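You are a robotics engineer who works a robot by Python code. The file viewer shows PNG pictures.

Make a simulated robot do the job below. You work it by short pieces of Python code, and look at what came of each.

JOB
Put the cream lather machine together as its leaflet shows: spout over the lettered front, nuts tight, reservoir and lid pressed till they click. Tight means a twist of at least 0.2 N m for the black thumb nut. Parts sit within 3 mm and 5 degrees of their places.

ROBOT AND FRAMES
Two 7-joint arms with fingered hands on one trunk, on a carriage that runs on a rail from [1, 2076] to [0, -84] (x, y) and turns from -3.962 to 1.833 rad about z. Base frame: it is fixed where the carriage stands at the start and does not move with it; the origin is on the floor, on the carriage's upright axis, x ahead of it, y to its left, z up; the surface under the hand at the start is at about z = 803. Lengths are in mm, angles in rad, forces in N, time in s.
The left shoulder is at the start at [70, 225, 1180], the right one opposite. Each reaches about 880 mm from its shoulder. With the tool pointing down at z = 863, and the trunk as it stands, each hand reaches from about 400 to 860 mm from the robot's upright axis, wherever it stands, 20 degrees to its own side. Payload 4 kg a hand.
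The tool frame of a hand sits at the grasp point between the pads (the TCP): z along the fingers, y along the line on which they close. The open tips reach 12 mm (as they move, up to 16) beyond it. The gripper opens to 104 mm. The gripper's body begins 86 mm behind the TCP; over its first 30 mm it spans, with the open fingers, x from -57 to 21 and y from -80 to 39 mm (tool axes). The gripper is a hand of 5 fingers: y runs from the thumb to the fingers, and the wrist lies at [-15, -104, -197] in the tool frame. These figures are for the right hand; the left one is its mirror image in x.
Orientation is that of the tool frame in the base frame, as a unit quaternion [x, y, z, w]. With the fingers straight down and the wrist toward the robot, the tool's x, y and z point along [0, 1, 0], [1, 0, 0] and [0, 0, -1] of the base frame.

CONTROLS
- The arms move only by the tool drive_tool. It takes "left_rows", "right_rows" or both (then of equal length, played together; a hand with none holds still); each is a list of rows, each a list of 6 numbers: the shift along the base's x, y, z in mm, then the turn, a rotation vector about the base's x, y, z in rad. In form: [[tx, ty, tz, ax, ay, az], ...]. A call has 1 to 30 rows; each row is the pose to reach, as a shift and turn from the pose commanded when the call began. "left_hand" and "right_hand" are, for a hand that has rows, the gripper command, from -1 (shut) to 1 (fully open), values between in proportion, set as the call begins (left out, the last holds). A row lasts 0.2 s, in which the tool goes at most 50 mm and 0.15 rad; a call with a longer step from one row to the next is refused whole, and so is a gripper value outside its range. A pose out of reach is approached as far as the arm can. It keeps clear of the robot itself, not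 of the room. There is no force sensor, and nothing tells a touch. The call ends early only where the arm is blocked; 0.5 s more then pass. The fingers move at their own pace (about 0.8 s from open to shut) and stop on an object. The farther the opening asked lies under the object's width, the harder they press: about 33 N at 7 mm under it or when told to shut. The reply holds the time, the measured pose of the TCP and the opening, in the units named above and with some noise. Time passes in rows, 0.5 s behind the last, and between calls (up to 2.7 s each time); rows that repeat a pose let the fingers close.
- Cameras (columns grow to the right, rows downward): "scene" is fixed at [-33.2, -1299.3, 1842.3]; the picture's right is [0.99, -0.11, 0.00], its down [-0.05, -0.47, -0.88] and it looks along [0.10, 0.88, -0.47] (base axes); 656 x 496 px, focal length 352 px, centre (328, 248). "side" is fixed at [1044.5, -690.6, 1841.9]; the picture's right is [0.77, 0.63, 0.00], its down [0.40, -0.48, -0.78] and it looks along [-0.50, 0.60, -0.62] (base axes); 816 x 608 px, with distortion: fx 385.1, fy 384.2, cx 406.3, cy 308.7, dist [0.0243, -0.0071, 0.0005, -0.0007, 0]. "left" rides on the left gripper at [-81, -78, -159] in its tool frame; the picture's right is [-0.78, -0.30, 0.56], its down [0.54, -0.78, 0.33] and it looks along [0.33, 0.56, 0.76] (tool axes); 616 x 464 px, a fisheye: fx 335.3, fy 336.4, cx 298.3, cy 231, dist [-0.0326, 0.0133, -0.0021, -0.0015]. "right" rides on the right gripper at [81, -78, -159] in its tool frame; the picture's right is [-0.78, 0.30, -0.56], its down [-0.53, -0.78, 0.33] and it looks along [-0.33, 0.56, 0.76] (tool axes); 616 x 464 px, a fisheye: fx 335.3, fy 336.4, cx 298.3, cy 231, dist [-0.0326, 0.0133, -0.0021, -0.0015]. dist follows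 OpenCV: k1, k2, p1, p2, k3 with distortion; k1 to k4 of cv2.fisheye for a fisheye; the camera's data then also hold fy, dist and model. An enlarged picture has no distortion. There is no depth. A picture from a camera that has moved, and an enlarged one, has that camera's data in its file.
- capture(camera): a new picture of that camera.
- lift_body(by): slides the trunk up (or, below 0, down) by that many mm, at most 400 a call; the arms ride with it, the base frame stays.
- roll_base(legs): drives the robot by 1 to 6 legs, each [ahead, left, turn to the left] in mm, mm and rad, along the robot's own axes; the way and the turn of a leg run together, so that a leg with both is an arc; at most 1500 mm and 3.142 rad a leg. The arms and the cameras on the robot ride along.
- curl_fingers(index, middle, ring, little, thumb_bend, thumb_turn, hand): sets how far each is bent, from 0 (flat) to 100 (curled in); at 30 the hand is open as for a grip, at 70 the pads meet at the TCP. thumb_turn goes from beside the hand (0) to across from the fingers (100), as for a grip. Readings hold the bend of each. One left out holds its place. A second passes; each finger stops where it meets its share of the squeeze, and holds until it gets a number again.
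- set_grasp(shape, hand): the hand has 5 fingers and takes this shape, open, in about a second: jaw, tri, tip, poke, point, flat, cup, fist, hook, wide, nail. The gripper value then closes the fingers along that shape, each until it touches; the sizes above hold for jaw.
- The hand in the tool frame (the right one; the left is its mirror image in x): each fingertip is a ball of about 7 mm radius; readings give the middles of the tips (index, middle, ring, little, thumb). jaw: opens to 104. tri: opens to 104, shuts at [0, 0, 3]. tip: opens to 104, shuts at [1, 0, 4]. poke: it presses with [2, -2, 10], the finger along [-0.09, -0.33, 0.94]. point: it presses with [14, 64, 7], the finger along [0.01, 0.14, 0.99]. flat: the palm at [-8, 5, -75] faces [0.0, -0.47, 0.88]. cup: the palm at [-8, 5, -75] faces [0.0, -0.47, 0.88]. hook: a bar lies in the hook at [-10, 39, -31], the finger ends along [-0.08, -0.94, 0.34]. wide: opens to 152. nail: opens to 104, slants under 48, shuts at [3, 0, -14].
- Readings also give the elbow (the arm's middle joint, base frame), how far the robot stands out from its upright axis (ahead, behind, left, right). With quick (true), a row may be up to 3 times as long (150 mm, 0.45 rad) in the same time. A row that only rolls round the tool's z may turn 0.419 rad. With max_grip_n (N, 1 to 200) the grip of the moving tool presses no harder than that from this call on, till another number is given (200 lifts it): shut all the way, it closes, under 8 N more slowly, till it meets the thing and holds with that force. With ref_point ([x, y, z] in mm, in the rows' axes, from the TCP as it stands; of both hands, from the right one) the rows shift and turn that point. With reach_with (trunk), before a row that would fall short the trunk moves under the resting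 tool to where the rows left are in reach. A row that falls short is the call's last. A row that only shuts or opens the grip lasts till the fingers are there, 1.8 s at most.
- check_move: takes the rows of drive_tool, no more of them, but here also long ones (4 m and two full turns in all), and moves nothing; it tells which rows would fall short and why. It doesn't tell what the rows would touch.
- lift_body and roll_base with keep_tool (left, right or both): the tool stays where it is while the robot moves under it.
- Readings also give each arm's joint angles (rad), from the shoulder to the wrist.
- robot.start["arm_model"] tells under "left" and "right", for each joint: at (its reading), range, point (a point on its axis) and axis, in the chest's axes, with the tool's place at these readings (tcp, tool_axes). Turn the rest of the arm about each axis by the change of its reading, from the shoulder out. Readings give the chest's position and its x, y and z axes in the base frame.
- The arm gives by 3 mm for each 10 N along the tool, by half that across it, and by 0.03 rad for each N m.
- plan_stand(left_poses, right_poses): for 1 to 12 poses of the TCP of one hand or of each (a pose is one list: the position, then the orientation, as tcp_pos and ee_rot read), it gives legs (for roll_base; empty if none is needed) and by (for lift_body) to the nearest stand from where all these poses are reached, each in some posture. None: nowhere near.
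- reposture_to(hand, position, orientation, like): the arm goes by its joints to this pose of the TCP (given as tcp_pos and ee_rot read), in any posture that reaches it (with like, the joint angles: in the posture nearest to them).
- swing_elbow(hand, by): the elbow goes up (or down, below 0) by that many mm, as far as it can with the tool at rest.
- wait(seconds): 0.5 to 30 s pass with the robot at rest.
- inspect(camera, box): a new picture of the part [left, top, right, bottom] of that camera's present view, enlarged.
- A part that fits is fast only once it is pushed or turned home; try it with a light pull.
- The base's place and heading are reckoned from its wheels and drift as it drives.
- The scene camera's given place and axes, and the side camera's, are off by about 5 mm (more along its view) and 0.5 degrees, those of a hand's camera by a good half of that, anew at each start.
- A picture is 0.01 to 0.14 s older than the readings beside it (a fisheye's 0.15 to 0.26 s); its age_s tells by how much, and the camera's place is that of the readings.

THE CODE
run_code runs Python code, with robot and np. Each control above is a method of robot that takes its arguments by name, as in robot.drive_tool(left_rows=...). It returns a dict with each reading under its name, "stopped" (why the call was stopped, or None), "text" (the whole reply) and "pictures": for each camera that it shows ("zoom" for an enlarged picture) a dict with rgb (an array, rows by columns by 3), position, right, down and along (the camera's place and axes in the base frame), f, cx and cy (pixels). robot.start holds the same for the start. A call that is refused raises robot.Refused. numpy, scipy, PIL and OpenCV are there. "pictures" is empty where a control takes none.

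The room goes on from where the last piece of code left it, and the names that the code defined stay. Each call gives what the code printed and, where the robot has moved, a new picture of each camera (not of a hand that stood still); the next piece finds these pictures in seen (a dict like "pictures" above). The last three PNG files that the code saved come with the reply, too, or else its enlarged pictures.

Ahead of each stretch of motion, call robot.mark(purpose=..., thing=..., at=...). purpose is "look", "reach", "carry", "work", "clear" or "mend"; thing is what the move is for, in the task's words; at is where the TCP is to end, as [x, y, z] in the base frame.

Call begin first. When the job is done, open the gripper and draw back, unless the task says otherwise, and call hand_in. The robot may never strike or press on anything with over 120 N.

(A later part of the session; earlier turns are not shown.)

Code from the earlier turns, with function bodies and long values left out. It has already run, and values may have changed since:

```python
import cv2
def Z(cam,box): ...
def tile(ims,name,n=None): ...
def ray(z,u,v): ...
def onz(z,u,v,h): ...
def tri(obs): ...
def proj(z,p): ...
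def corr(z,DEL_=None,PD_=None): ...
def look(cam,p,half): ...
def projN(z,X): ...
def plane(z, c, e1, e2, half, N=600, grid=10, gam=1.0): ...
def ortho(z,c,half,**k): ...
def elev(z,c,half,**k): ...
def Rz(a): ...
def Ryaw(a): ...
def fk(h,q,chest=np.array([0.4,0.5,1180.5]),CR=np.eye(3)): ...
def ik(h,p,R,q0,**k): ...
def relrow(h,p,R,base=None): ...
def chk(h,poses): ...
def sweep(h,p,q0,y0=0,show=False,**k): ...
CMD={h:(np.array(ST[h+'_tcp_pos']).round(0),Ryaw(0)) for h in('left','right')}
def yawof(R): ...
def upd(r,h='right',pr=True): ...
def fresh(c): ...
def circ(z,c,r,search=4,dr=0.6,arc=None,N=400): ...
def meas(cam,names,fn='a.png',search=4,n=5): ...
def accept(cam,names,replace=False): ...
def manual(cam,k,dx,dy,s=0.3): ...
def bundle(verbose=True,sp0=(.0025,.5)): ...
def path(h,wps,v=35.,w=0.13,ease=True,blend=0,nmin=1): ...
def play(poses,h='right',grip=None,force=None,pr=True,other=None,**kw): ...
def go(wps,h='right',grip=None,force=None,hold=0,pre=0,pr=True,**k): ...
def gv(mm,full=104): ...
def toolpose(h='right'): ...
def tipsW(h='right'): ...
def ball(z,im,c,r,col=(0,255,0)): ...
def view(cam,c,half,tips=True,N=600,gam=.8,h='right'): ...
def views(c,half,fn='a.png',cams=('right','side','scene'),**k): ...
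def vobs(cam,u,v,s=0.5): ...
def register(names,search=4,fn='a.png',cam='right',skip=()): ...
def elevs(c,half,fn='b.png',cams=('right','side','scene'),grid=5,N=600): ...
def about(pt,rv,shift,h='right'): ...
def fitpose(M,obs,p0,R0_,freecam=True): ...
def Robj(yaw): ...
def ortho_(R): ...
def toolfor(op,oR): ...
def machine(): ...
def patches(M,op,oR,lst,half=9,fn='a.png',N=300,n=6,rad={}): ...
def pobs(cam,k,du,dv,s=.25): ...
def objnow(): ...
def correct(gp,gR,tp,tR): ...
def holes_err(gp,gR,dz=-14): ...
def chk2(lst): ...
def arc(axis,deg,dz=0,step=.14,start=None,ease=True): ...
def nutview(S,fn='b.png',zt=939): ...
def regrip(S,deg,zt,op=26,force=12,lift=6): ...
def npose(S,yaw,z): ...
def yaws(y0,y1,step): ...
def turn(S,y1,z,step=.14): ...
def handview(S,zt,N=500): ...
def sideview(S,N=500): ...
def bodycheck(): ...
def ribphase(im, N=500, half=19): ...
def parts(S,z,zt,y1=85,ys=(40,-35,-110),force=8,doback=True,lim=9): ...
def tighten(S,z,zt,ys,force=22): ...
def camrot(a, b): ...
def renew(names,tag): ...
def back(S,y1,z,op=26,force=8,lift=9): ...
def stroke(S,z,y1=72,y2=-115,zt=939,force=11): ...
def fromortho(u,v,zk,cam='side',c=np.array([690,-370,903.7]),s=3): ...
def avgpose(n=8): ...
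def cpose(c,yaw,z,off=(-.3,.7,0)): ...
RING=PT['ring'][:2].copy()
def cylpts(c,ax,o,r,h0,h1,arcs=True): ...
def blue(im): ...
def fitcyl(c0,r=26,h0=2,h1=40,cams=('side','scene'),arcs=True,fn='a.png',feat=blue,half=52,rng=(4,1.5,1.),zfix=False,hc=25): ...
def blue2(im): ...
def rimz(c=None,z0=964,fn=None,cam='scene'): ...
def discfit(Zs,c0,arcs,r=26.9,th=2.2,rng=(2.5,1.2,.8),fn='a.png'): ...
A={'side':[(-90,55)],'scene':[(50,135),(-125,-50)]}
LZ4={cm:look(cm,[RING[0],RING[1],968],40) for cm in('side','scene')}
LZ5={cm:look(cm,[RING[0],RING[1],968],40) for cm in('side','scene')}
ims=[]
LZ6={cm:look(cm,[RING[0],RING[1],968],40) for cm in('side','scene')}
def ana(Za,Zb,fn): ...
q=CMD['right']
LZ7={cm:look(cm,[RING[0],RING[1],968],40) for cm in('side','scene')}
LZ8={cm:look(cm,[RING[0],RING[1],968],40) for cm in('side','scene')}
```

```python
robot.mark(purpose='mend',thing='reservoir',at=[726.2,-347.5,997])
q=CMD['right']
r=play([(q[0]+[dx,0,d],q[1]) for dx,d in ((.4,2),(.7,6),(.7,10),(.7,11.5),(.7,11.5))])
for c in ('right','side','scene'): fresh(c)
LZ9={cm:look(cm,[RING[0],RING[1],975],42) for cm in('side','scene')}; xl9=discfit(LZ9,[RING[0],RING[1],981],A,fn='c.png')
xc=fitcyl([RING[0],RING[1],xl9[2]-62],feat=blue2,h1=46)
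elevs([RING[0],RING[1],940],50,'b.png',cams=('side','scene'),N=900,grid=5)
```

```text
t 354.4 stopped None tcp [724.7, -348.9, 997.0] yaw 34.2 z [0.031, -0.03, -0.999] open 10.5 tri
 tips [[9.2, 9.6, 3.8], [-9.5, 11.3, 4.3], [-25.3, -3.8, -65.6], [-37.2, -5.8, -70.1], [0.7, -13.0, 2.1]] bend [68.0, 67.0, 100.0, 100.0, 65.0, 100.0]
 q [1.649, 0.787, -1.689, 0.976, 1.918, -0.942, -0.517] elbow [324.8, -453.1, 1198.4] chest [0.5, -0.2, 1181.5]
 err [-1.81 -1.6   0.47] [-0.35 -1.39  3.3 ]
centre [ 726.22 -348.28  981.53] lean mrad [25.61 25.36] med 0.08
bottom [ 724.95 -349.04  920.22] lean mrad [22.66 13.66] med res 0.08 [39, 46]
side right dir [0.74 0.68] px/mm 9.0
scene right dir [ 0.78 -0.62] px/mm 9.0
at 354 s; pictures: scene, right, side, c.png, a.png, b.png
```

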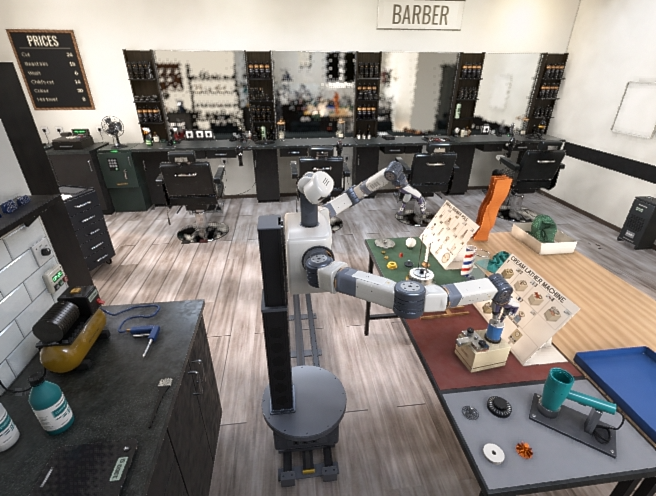

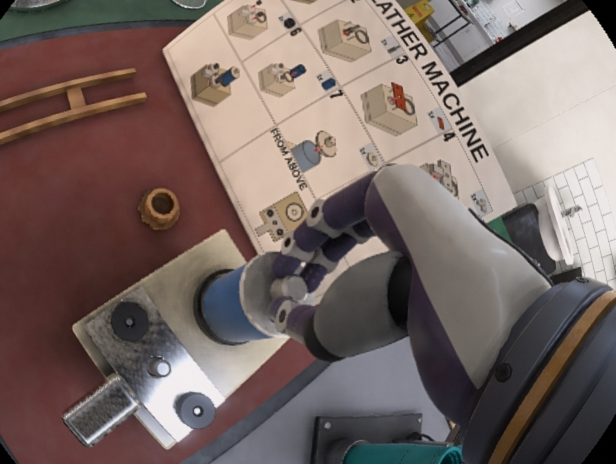

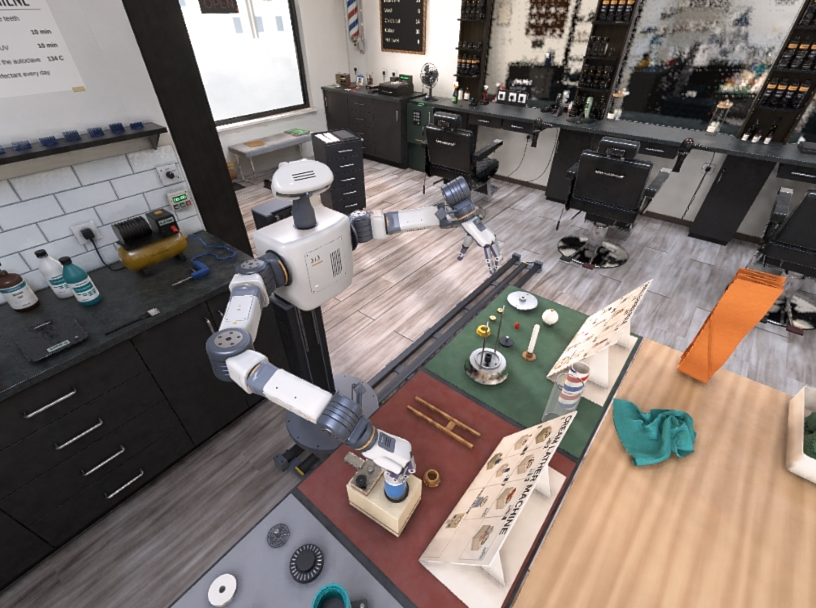

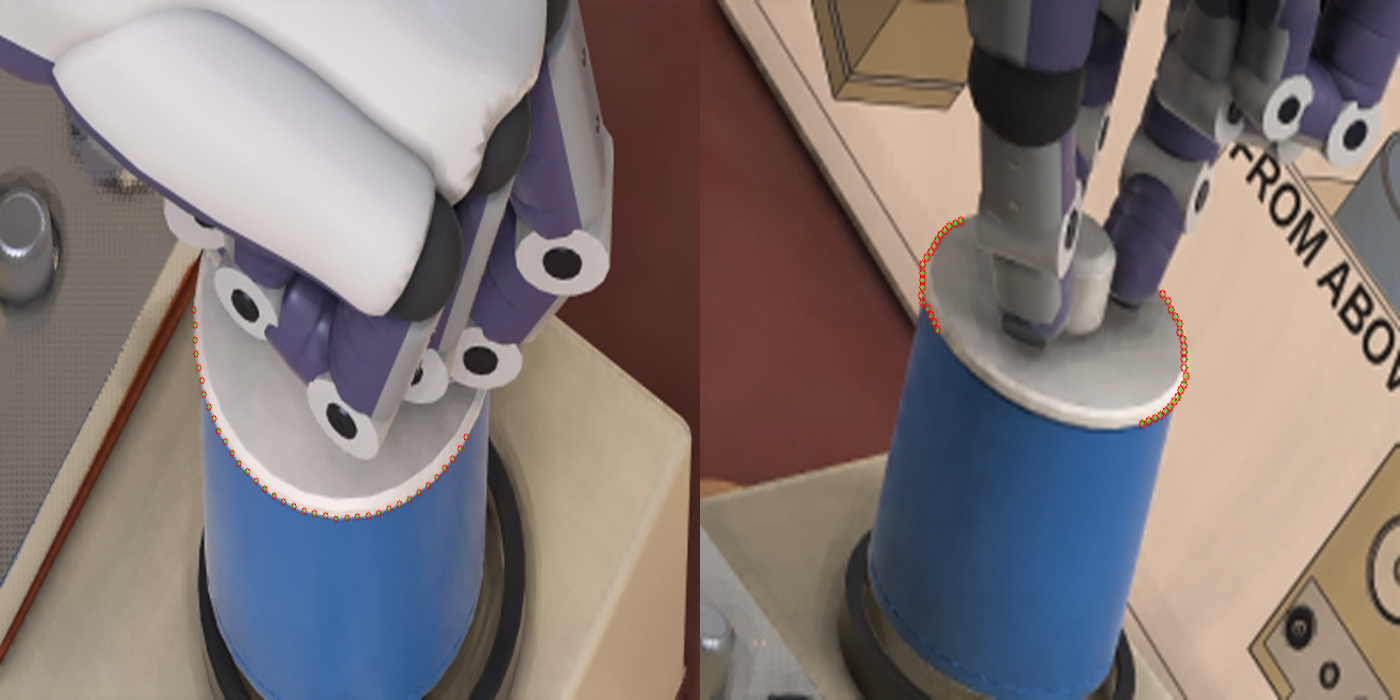

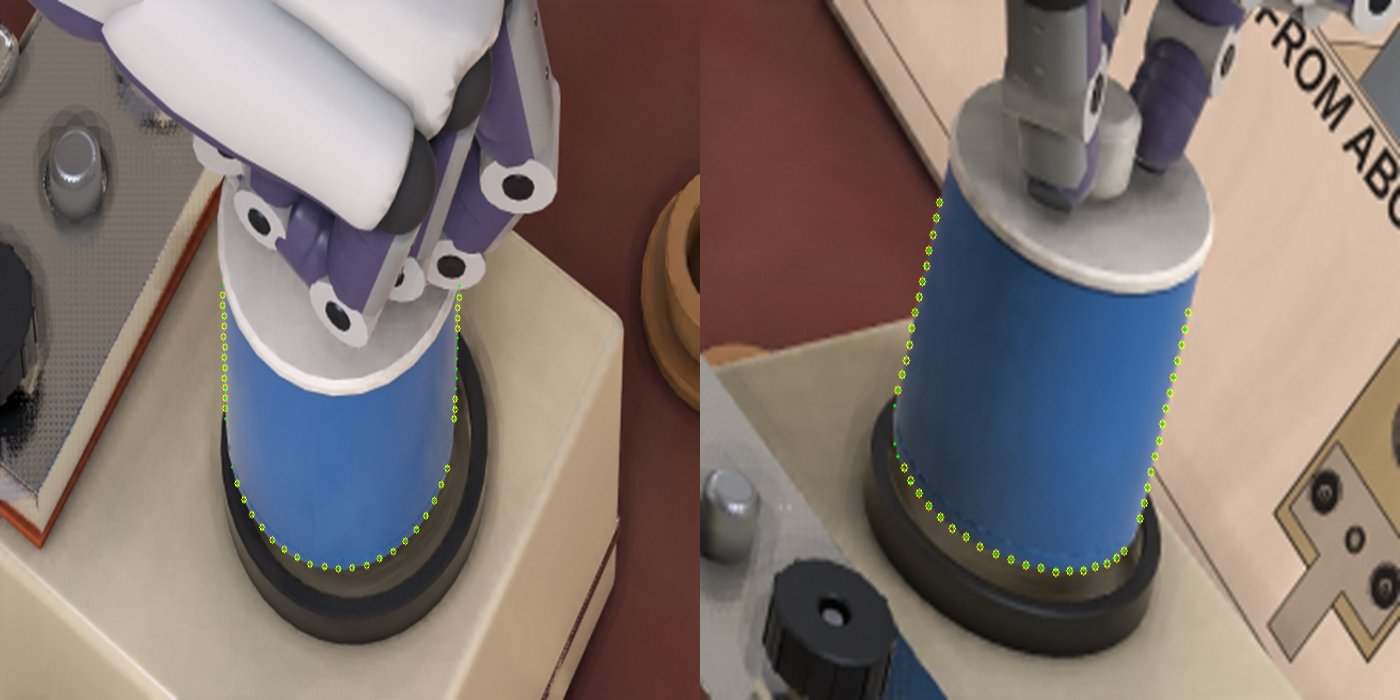

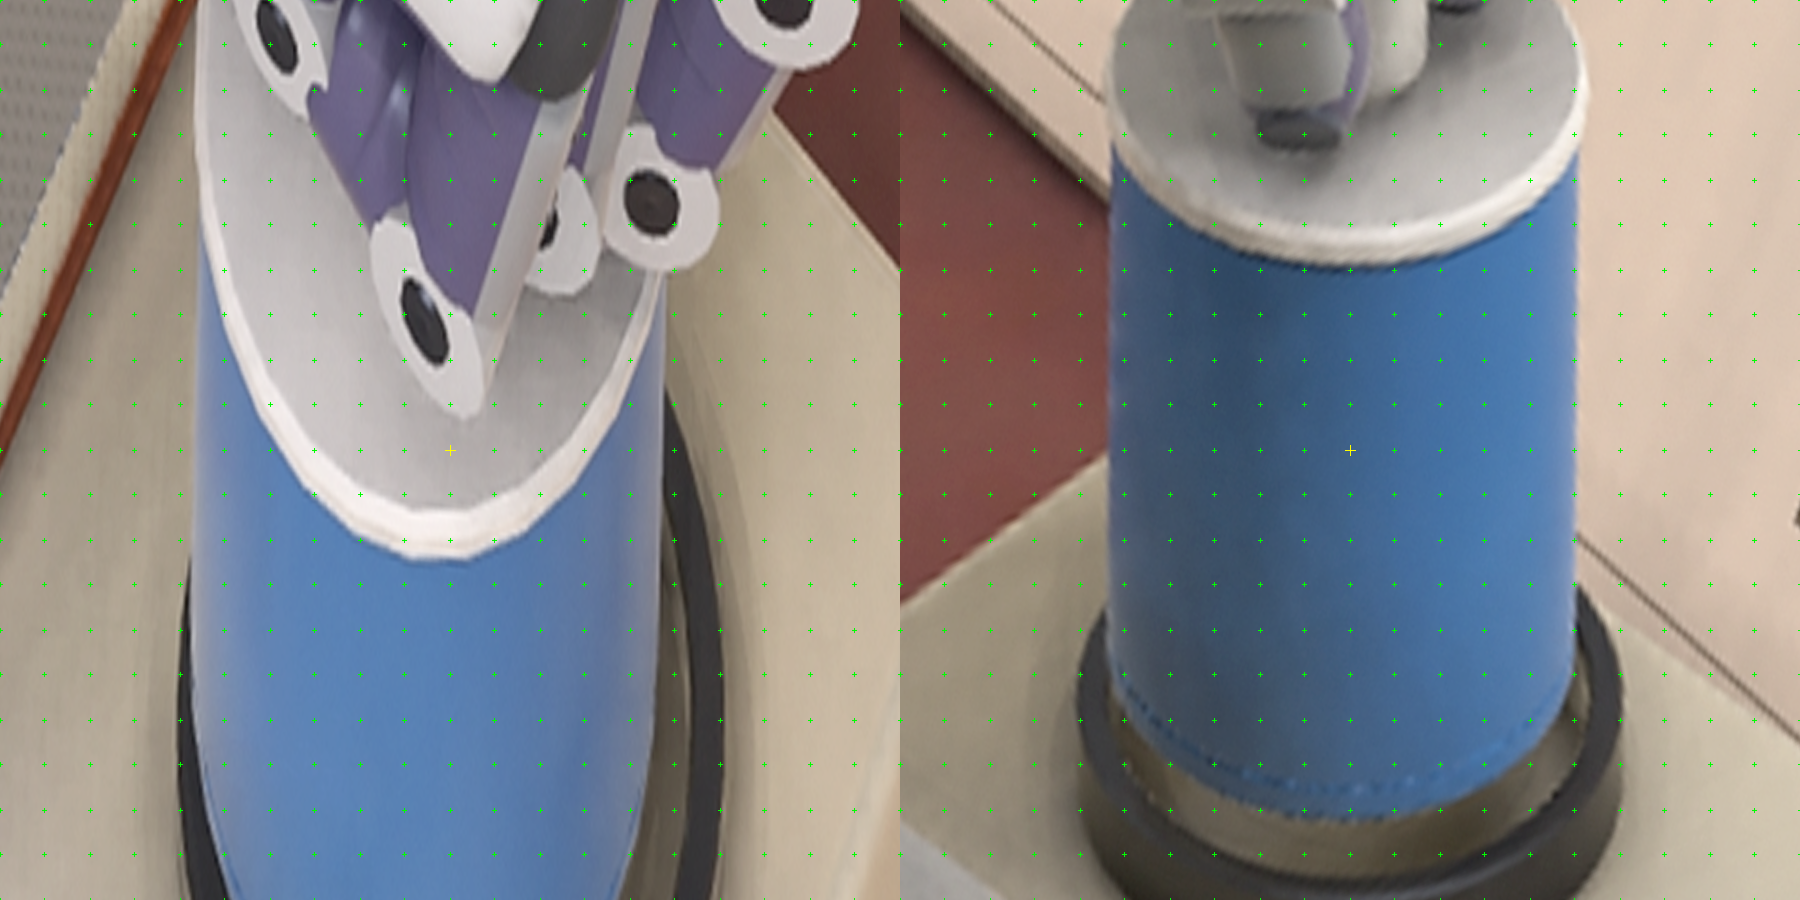

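```python
robot.mark(purpose='mend',thing='reservoir',at=[726.3,-348,992.5])
q=about(xc[:3],[.013,-.021,0],[1.2,.9,-1.5]); print(q[0]-CMD['right'][0])
r=play([q]+[(q[0]+[0,0,-d],q[1]) for d in (2.5,4.2,4.2)])
for c in ('right','side','scene'): fresh(c)
xc=fitcyl([RING[0],RING[1],915.5],feat=blue2,h1=46); print(xc[:2]-RING)
elevs([RING[0],RING[1],940],50,'b.png',cams=('side','scene'),N=900,grid=5)
```

```text
[-0.4  -0.09 -1.47]
t 355.3 stopped None tcp [725.5, -347.3, 990.9] yaw 34.2 z [0.049, -0.015, -0.999] open 10.1 tri
 tips [[8.4, 9.9, 4.0], [-9.5, 11.3, 4.3], [-25.3, -3.8, -65.6], [-37.2, -5.8, -70.1], [-0.1, -13.0, 2.7]] bend [68.0, 67.0, 100.0, 100.0, 65.0, 100.0]
 q [1.628, 0.803, -1.677, 0.991, 1.923, -0.911, -0.527] elbow [321.6, -457.9, 1194.6] chest [0.8, 0.0, 1181.5]
 err [-0.61  0.1   0.04] [2.28 2.16 2.9 ]
bottom [ 728.82 -348.72  914.73] lean mrad [-17.26  -0.13] med res 0.07 [36, 43]
[ 1.27 -1.32]
side right dir [0.74 0.68] px/mm 9.0
scene right dir [ 0.78 -0.62] px/mm 9.0
at 355 s; pictures: scene, right, side, a.png, b.png
```

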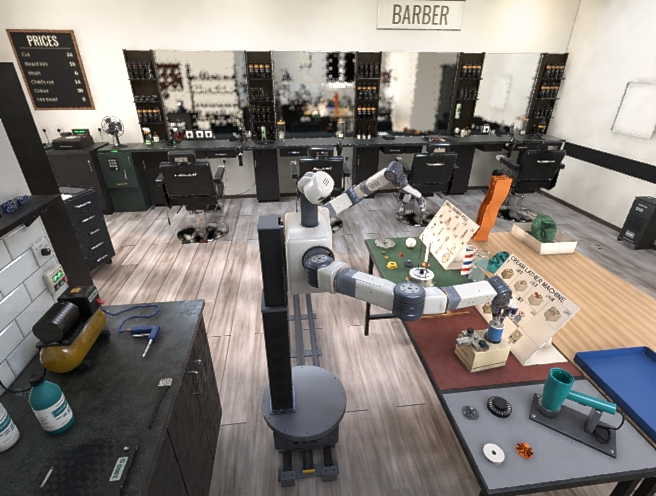

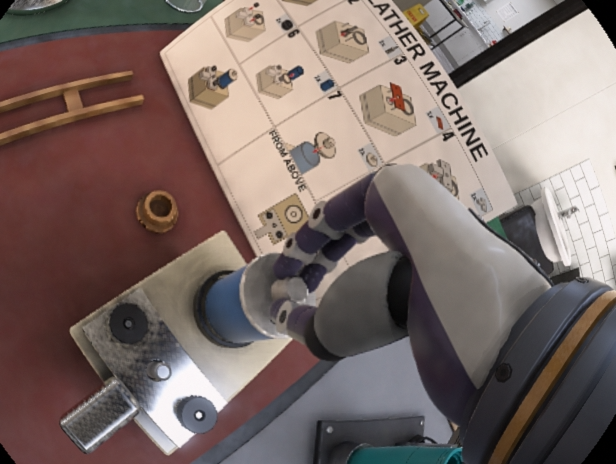

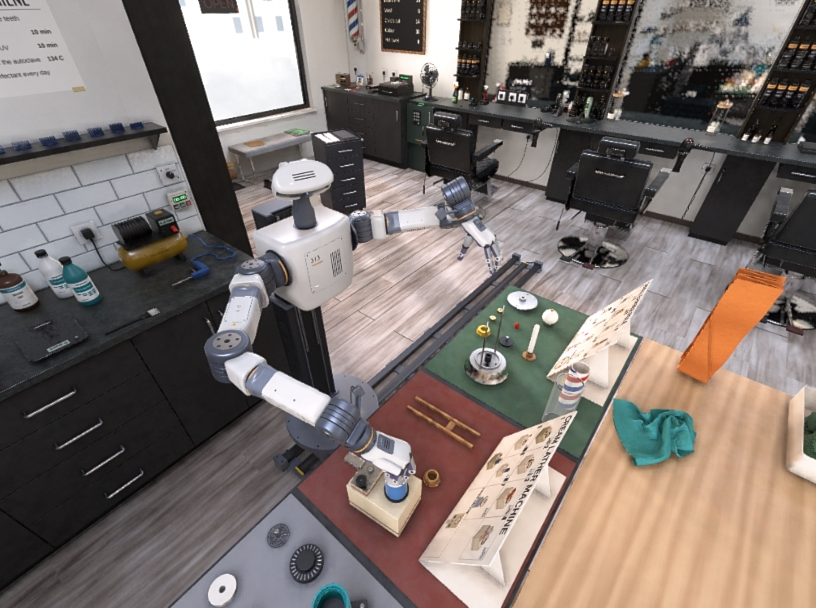

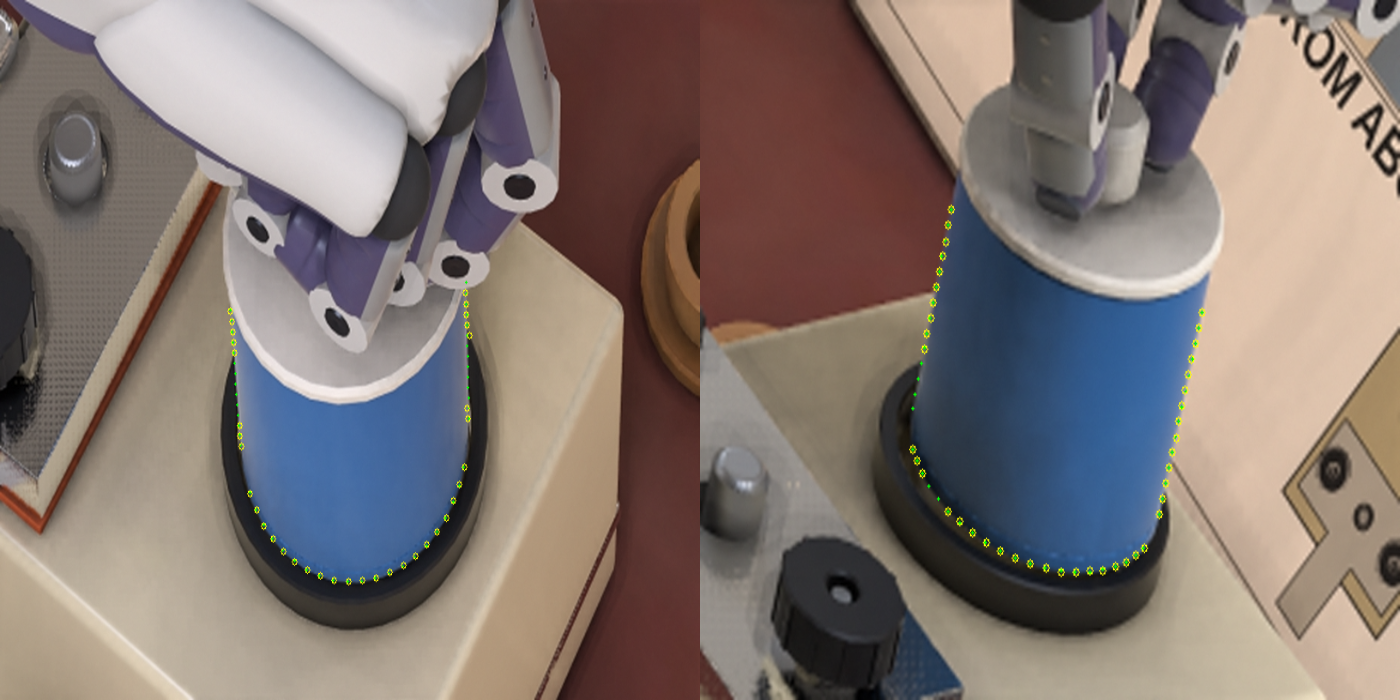

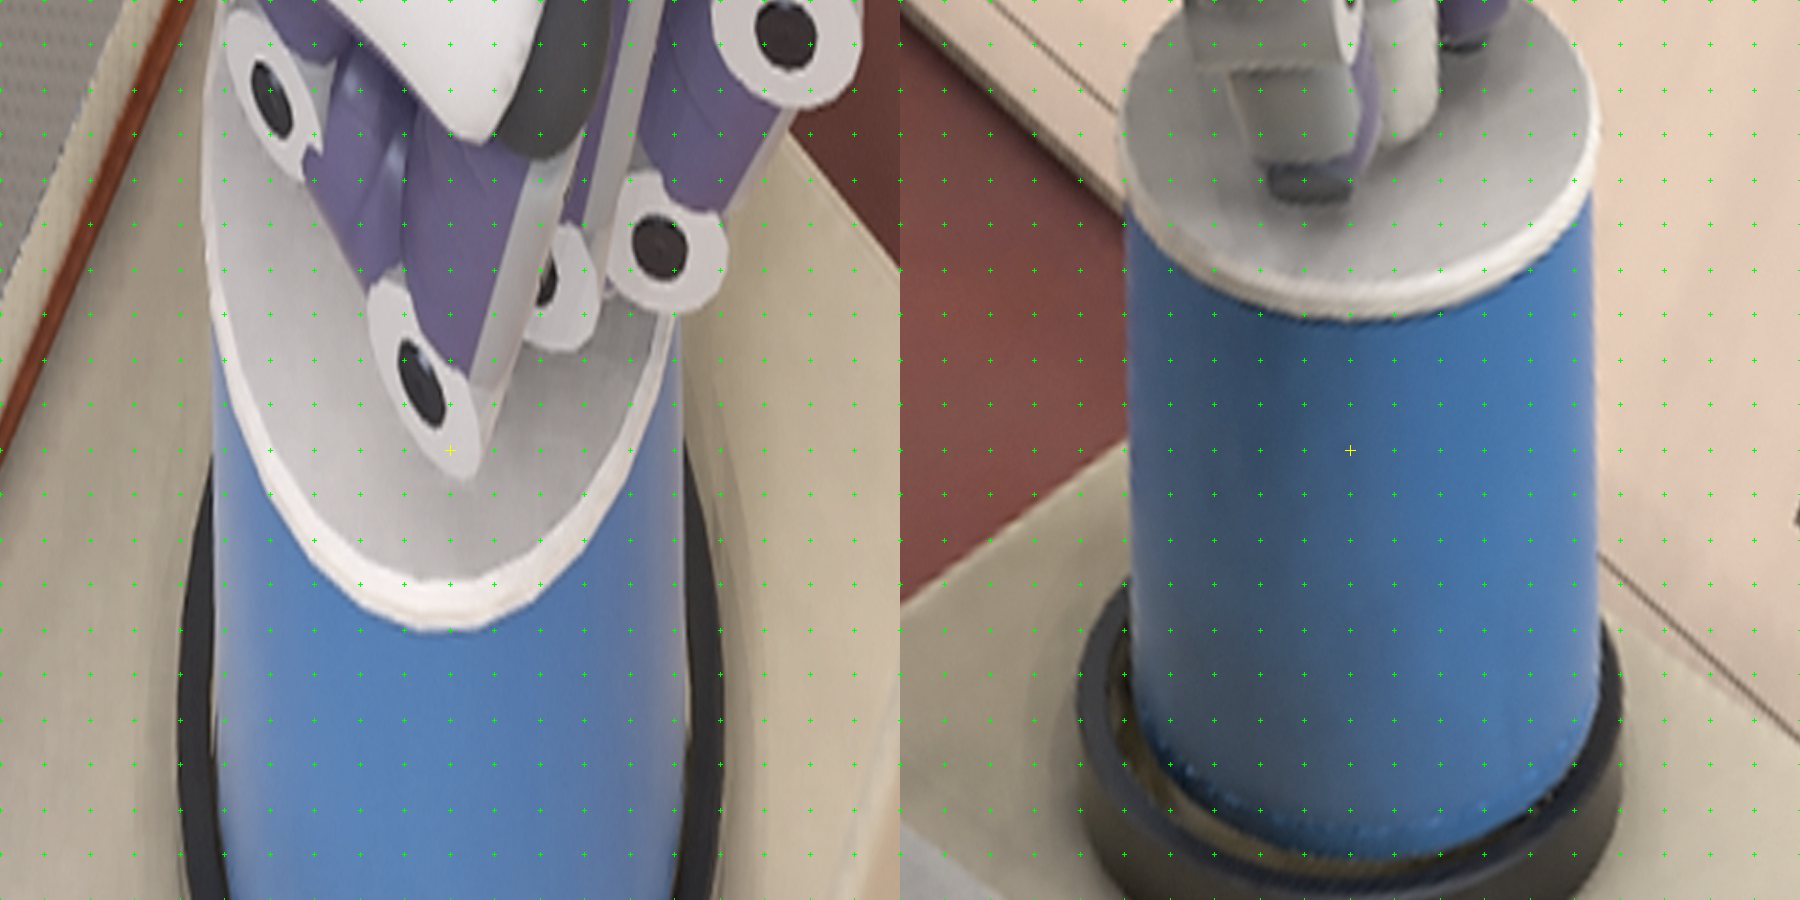

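```python
robot.mark(purpose='mend',thing='reservoir',at=[725.5,-346.5,982.5])
q=about(xc[:3],[0,.013,0],[-1.2,1.25,0]); print(q[0]-CMD['right'][0])
r=play([q]+[(q[0]+[0,0,-d],q[1]) for d in (.6,2,4,6.5,8.5,8.5)])
for c in ('right','side','scene'): fresh(c)
LZ10={cm:look(cm,[RING[0],RING[1],968],40) for cm in('side','scene')}; xl10=discfit(LZ10,[RING[0],RING[1],967.5],A,fn='c.png')
xc=fitcyl([RING[0],RING[1],xl10[2]-61.9],feat=blue2,h0=16,h1=46,arcs=False,zfix=True); print(xc[:2]-RING)
elevs([RING[0],RING[1],940],50,'b.png',cams=('side','scene'),N=900,grid=5)
```

```text
[-0.21  1.25  0.03]
t 356.9 stopped None tcp [726.0, -346.4, 983.8] yaw 34.2 z [0.04, -0.014, -0.999] open 10.1 tri
 tips [[8.4, 9.9, 4.0], [-9.5, 11.3, 4.3], [-25.3, -3.8, -65.6], [-37.2, -5.8, -70.1], [-0.1, -13.0, 2.7]] bend [68.0, 67.0, 100.0, 100.0, 65.0, 100.0]
 q [1.613, 0.794, -1.674, 0.981, 1.923, -0.909, -0.529] elbow [322.5, -450.8, 1189.9] chest [0.6, -0.2, 1181.4]
 err [ 0.1  -0.25  1.41] [ 2.52 -1.9   2.81]
centre [ 727.68 -347.25  967.78] lean mrad [ 1.48 15.58] med 0.08
bottom [ 728.23 -347.15  905.88] lean mrad [-11.03  -0.7 ] med res 0.09 [22, 26]
[0.68 0.25]
side right dir [0.74 0.68] px/mm 9.0
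scene right dir [ 0.78 -0.62] px/mm 9.0
at 357 s; pictures: scene, right, side, c.png, a.png, b.png
```

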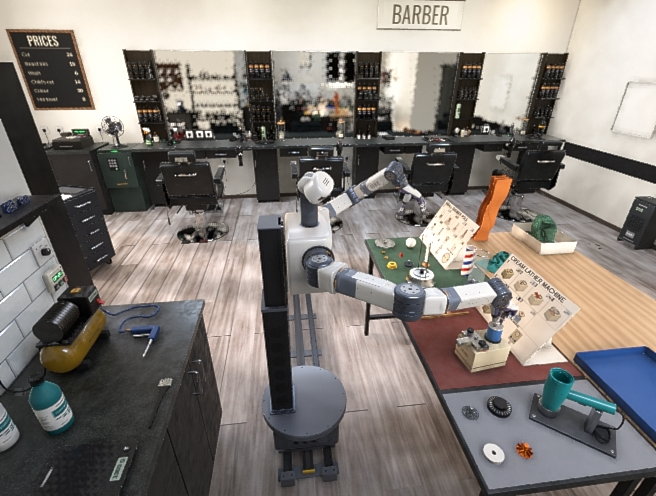

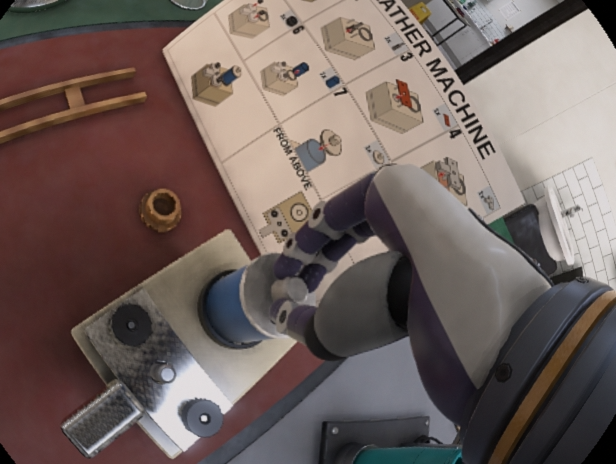

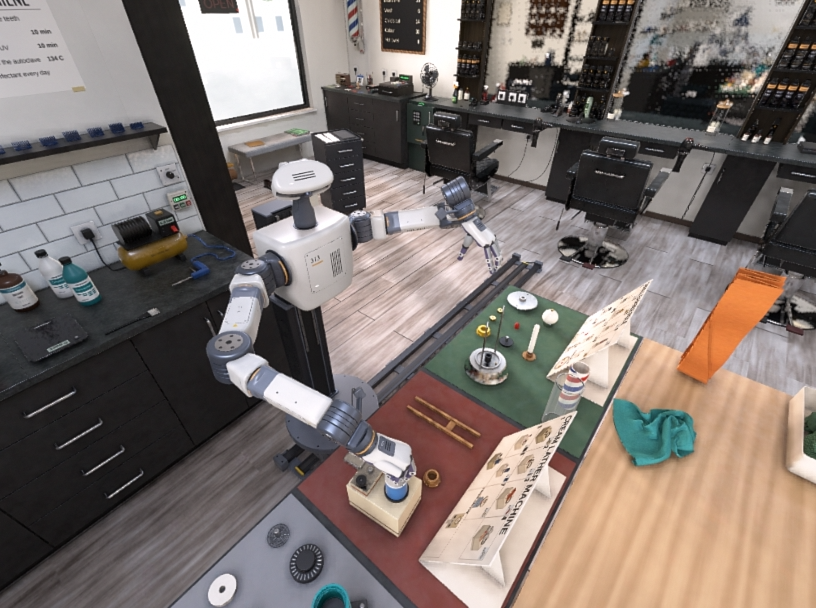

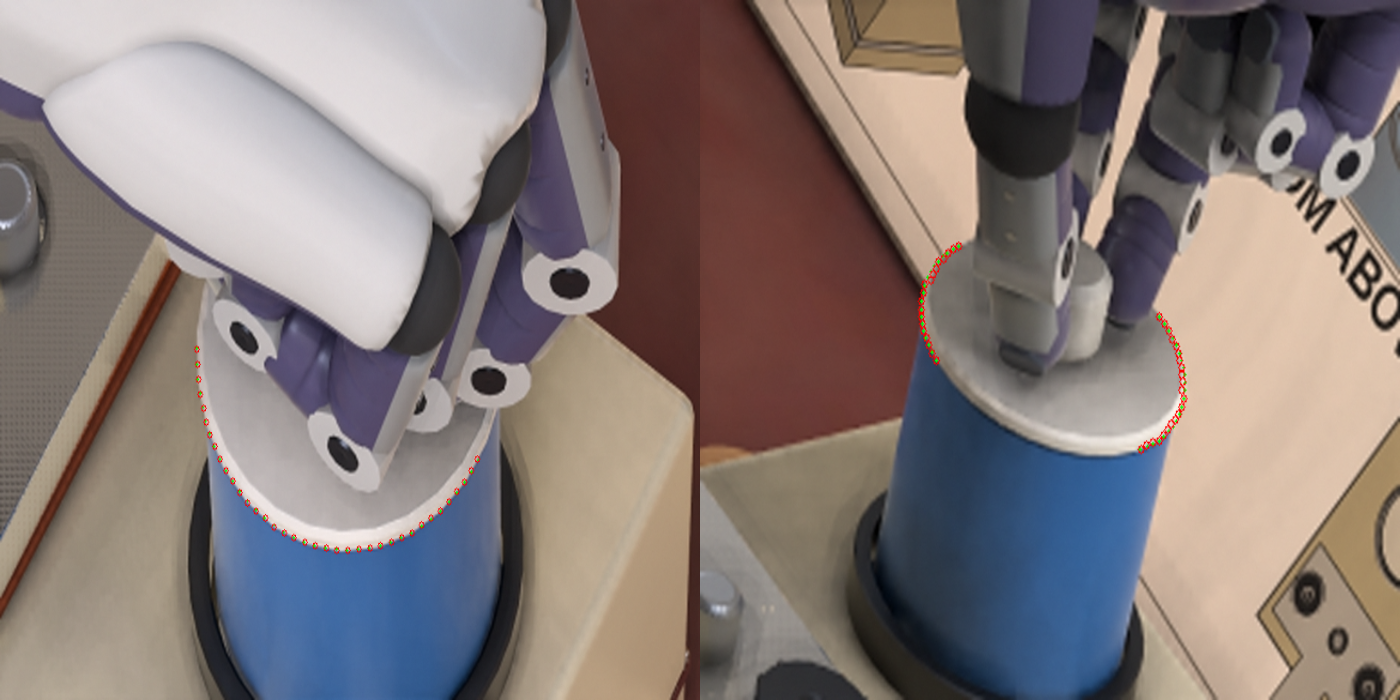

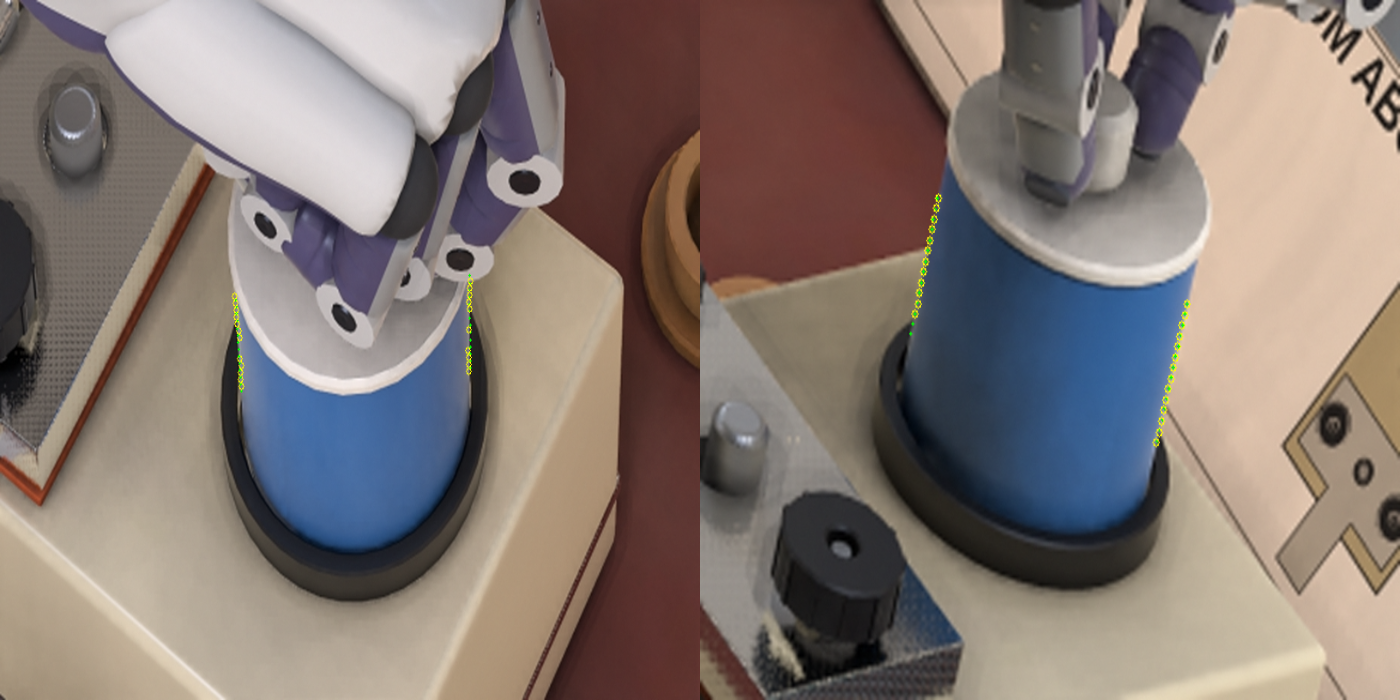

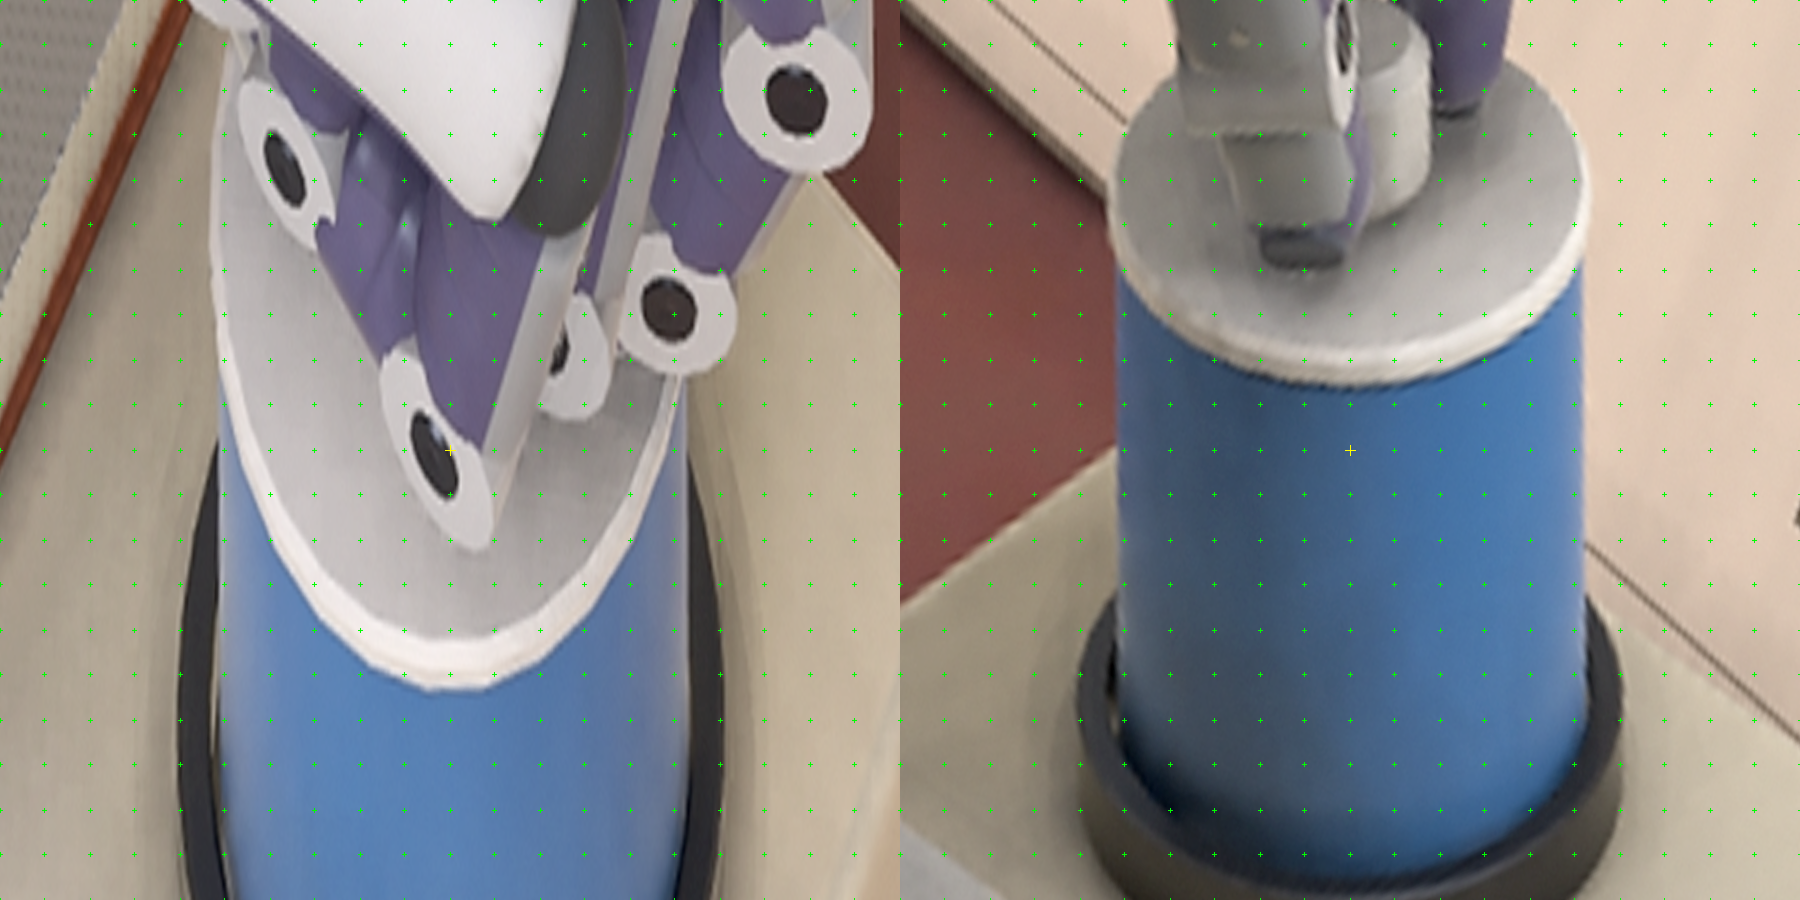

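```python
robot.mark(purpose='work',thing='reservoir',at=[726,-346.4,981])
QP=CMD['right']; q=QP
r=play([(q[0]+[0,0,-d],q[1]) for d in (1.5,3.5,6,8.5,10.5,12,12)])
for c in ('right','side','scene'): fresh(c)
LZ11={cm:look(cm,[RING[0],RING[1],968],40) for cm in('side','scene')}; xl11=discfit(LZ11,[RING[0],RING[1],965.6],A,fn='c.png')
xc=fitcyl([RING[0],RING[1],903.7],feat=blue2,h0=16,h1=46,arcs=False,zfix=True,fn='c.png'); print(xc[:2]-RING)
ana(LZ4,LZ11,'a.png')
elevs([RING[0],RING[1],940],50,'b.png',cams=('side','scene'),N=900,grid=5)
```

```text
t 358.4 stopped None tcp [725.4, -344.9, 978.7] yaw 34.1 z [0.05, -0.013, -0.999] open 10.5 tri
 tips [[8.4, 9.9, 4.0], [-9.5, 11.3, 4.3], [-25.3, -3.8, -65.6], [-37.2, -5.8, -70.1], [-0.8, -13.1, 2.2]] bend [68.0, 67.0, 100.0, 100.0, 65.0, 100.0]
 q [1.599, 0.798, -1.665, 0.984, 1.92, -0.894, -0.534] elbow [322.3, -453.5, 1189.0] chest [-0.4, 1.4, 1181.0]
 err [-0.5   1.25  8.31] [  4.1  -11.77   1.16]
centre [ 727.88 -347.07  965.55] lean mrad [ 7.08 12.32] med 0.08
bottom [ 727.64 -347.49  903.7 ] lean mrad [5.67 7.04] med res 0.13 [24, 25]
[ 0.09 -0.09]
side right dir [0.74 0.68] px/mm 9.0
scene right dir [ 0.78 -0.62] px/mm 9.0
at 358 s; pictures: scene, right, side, c.png, a.png, b.png
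```

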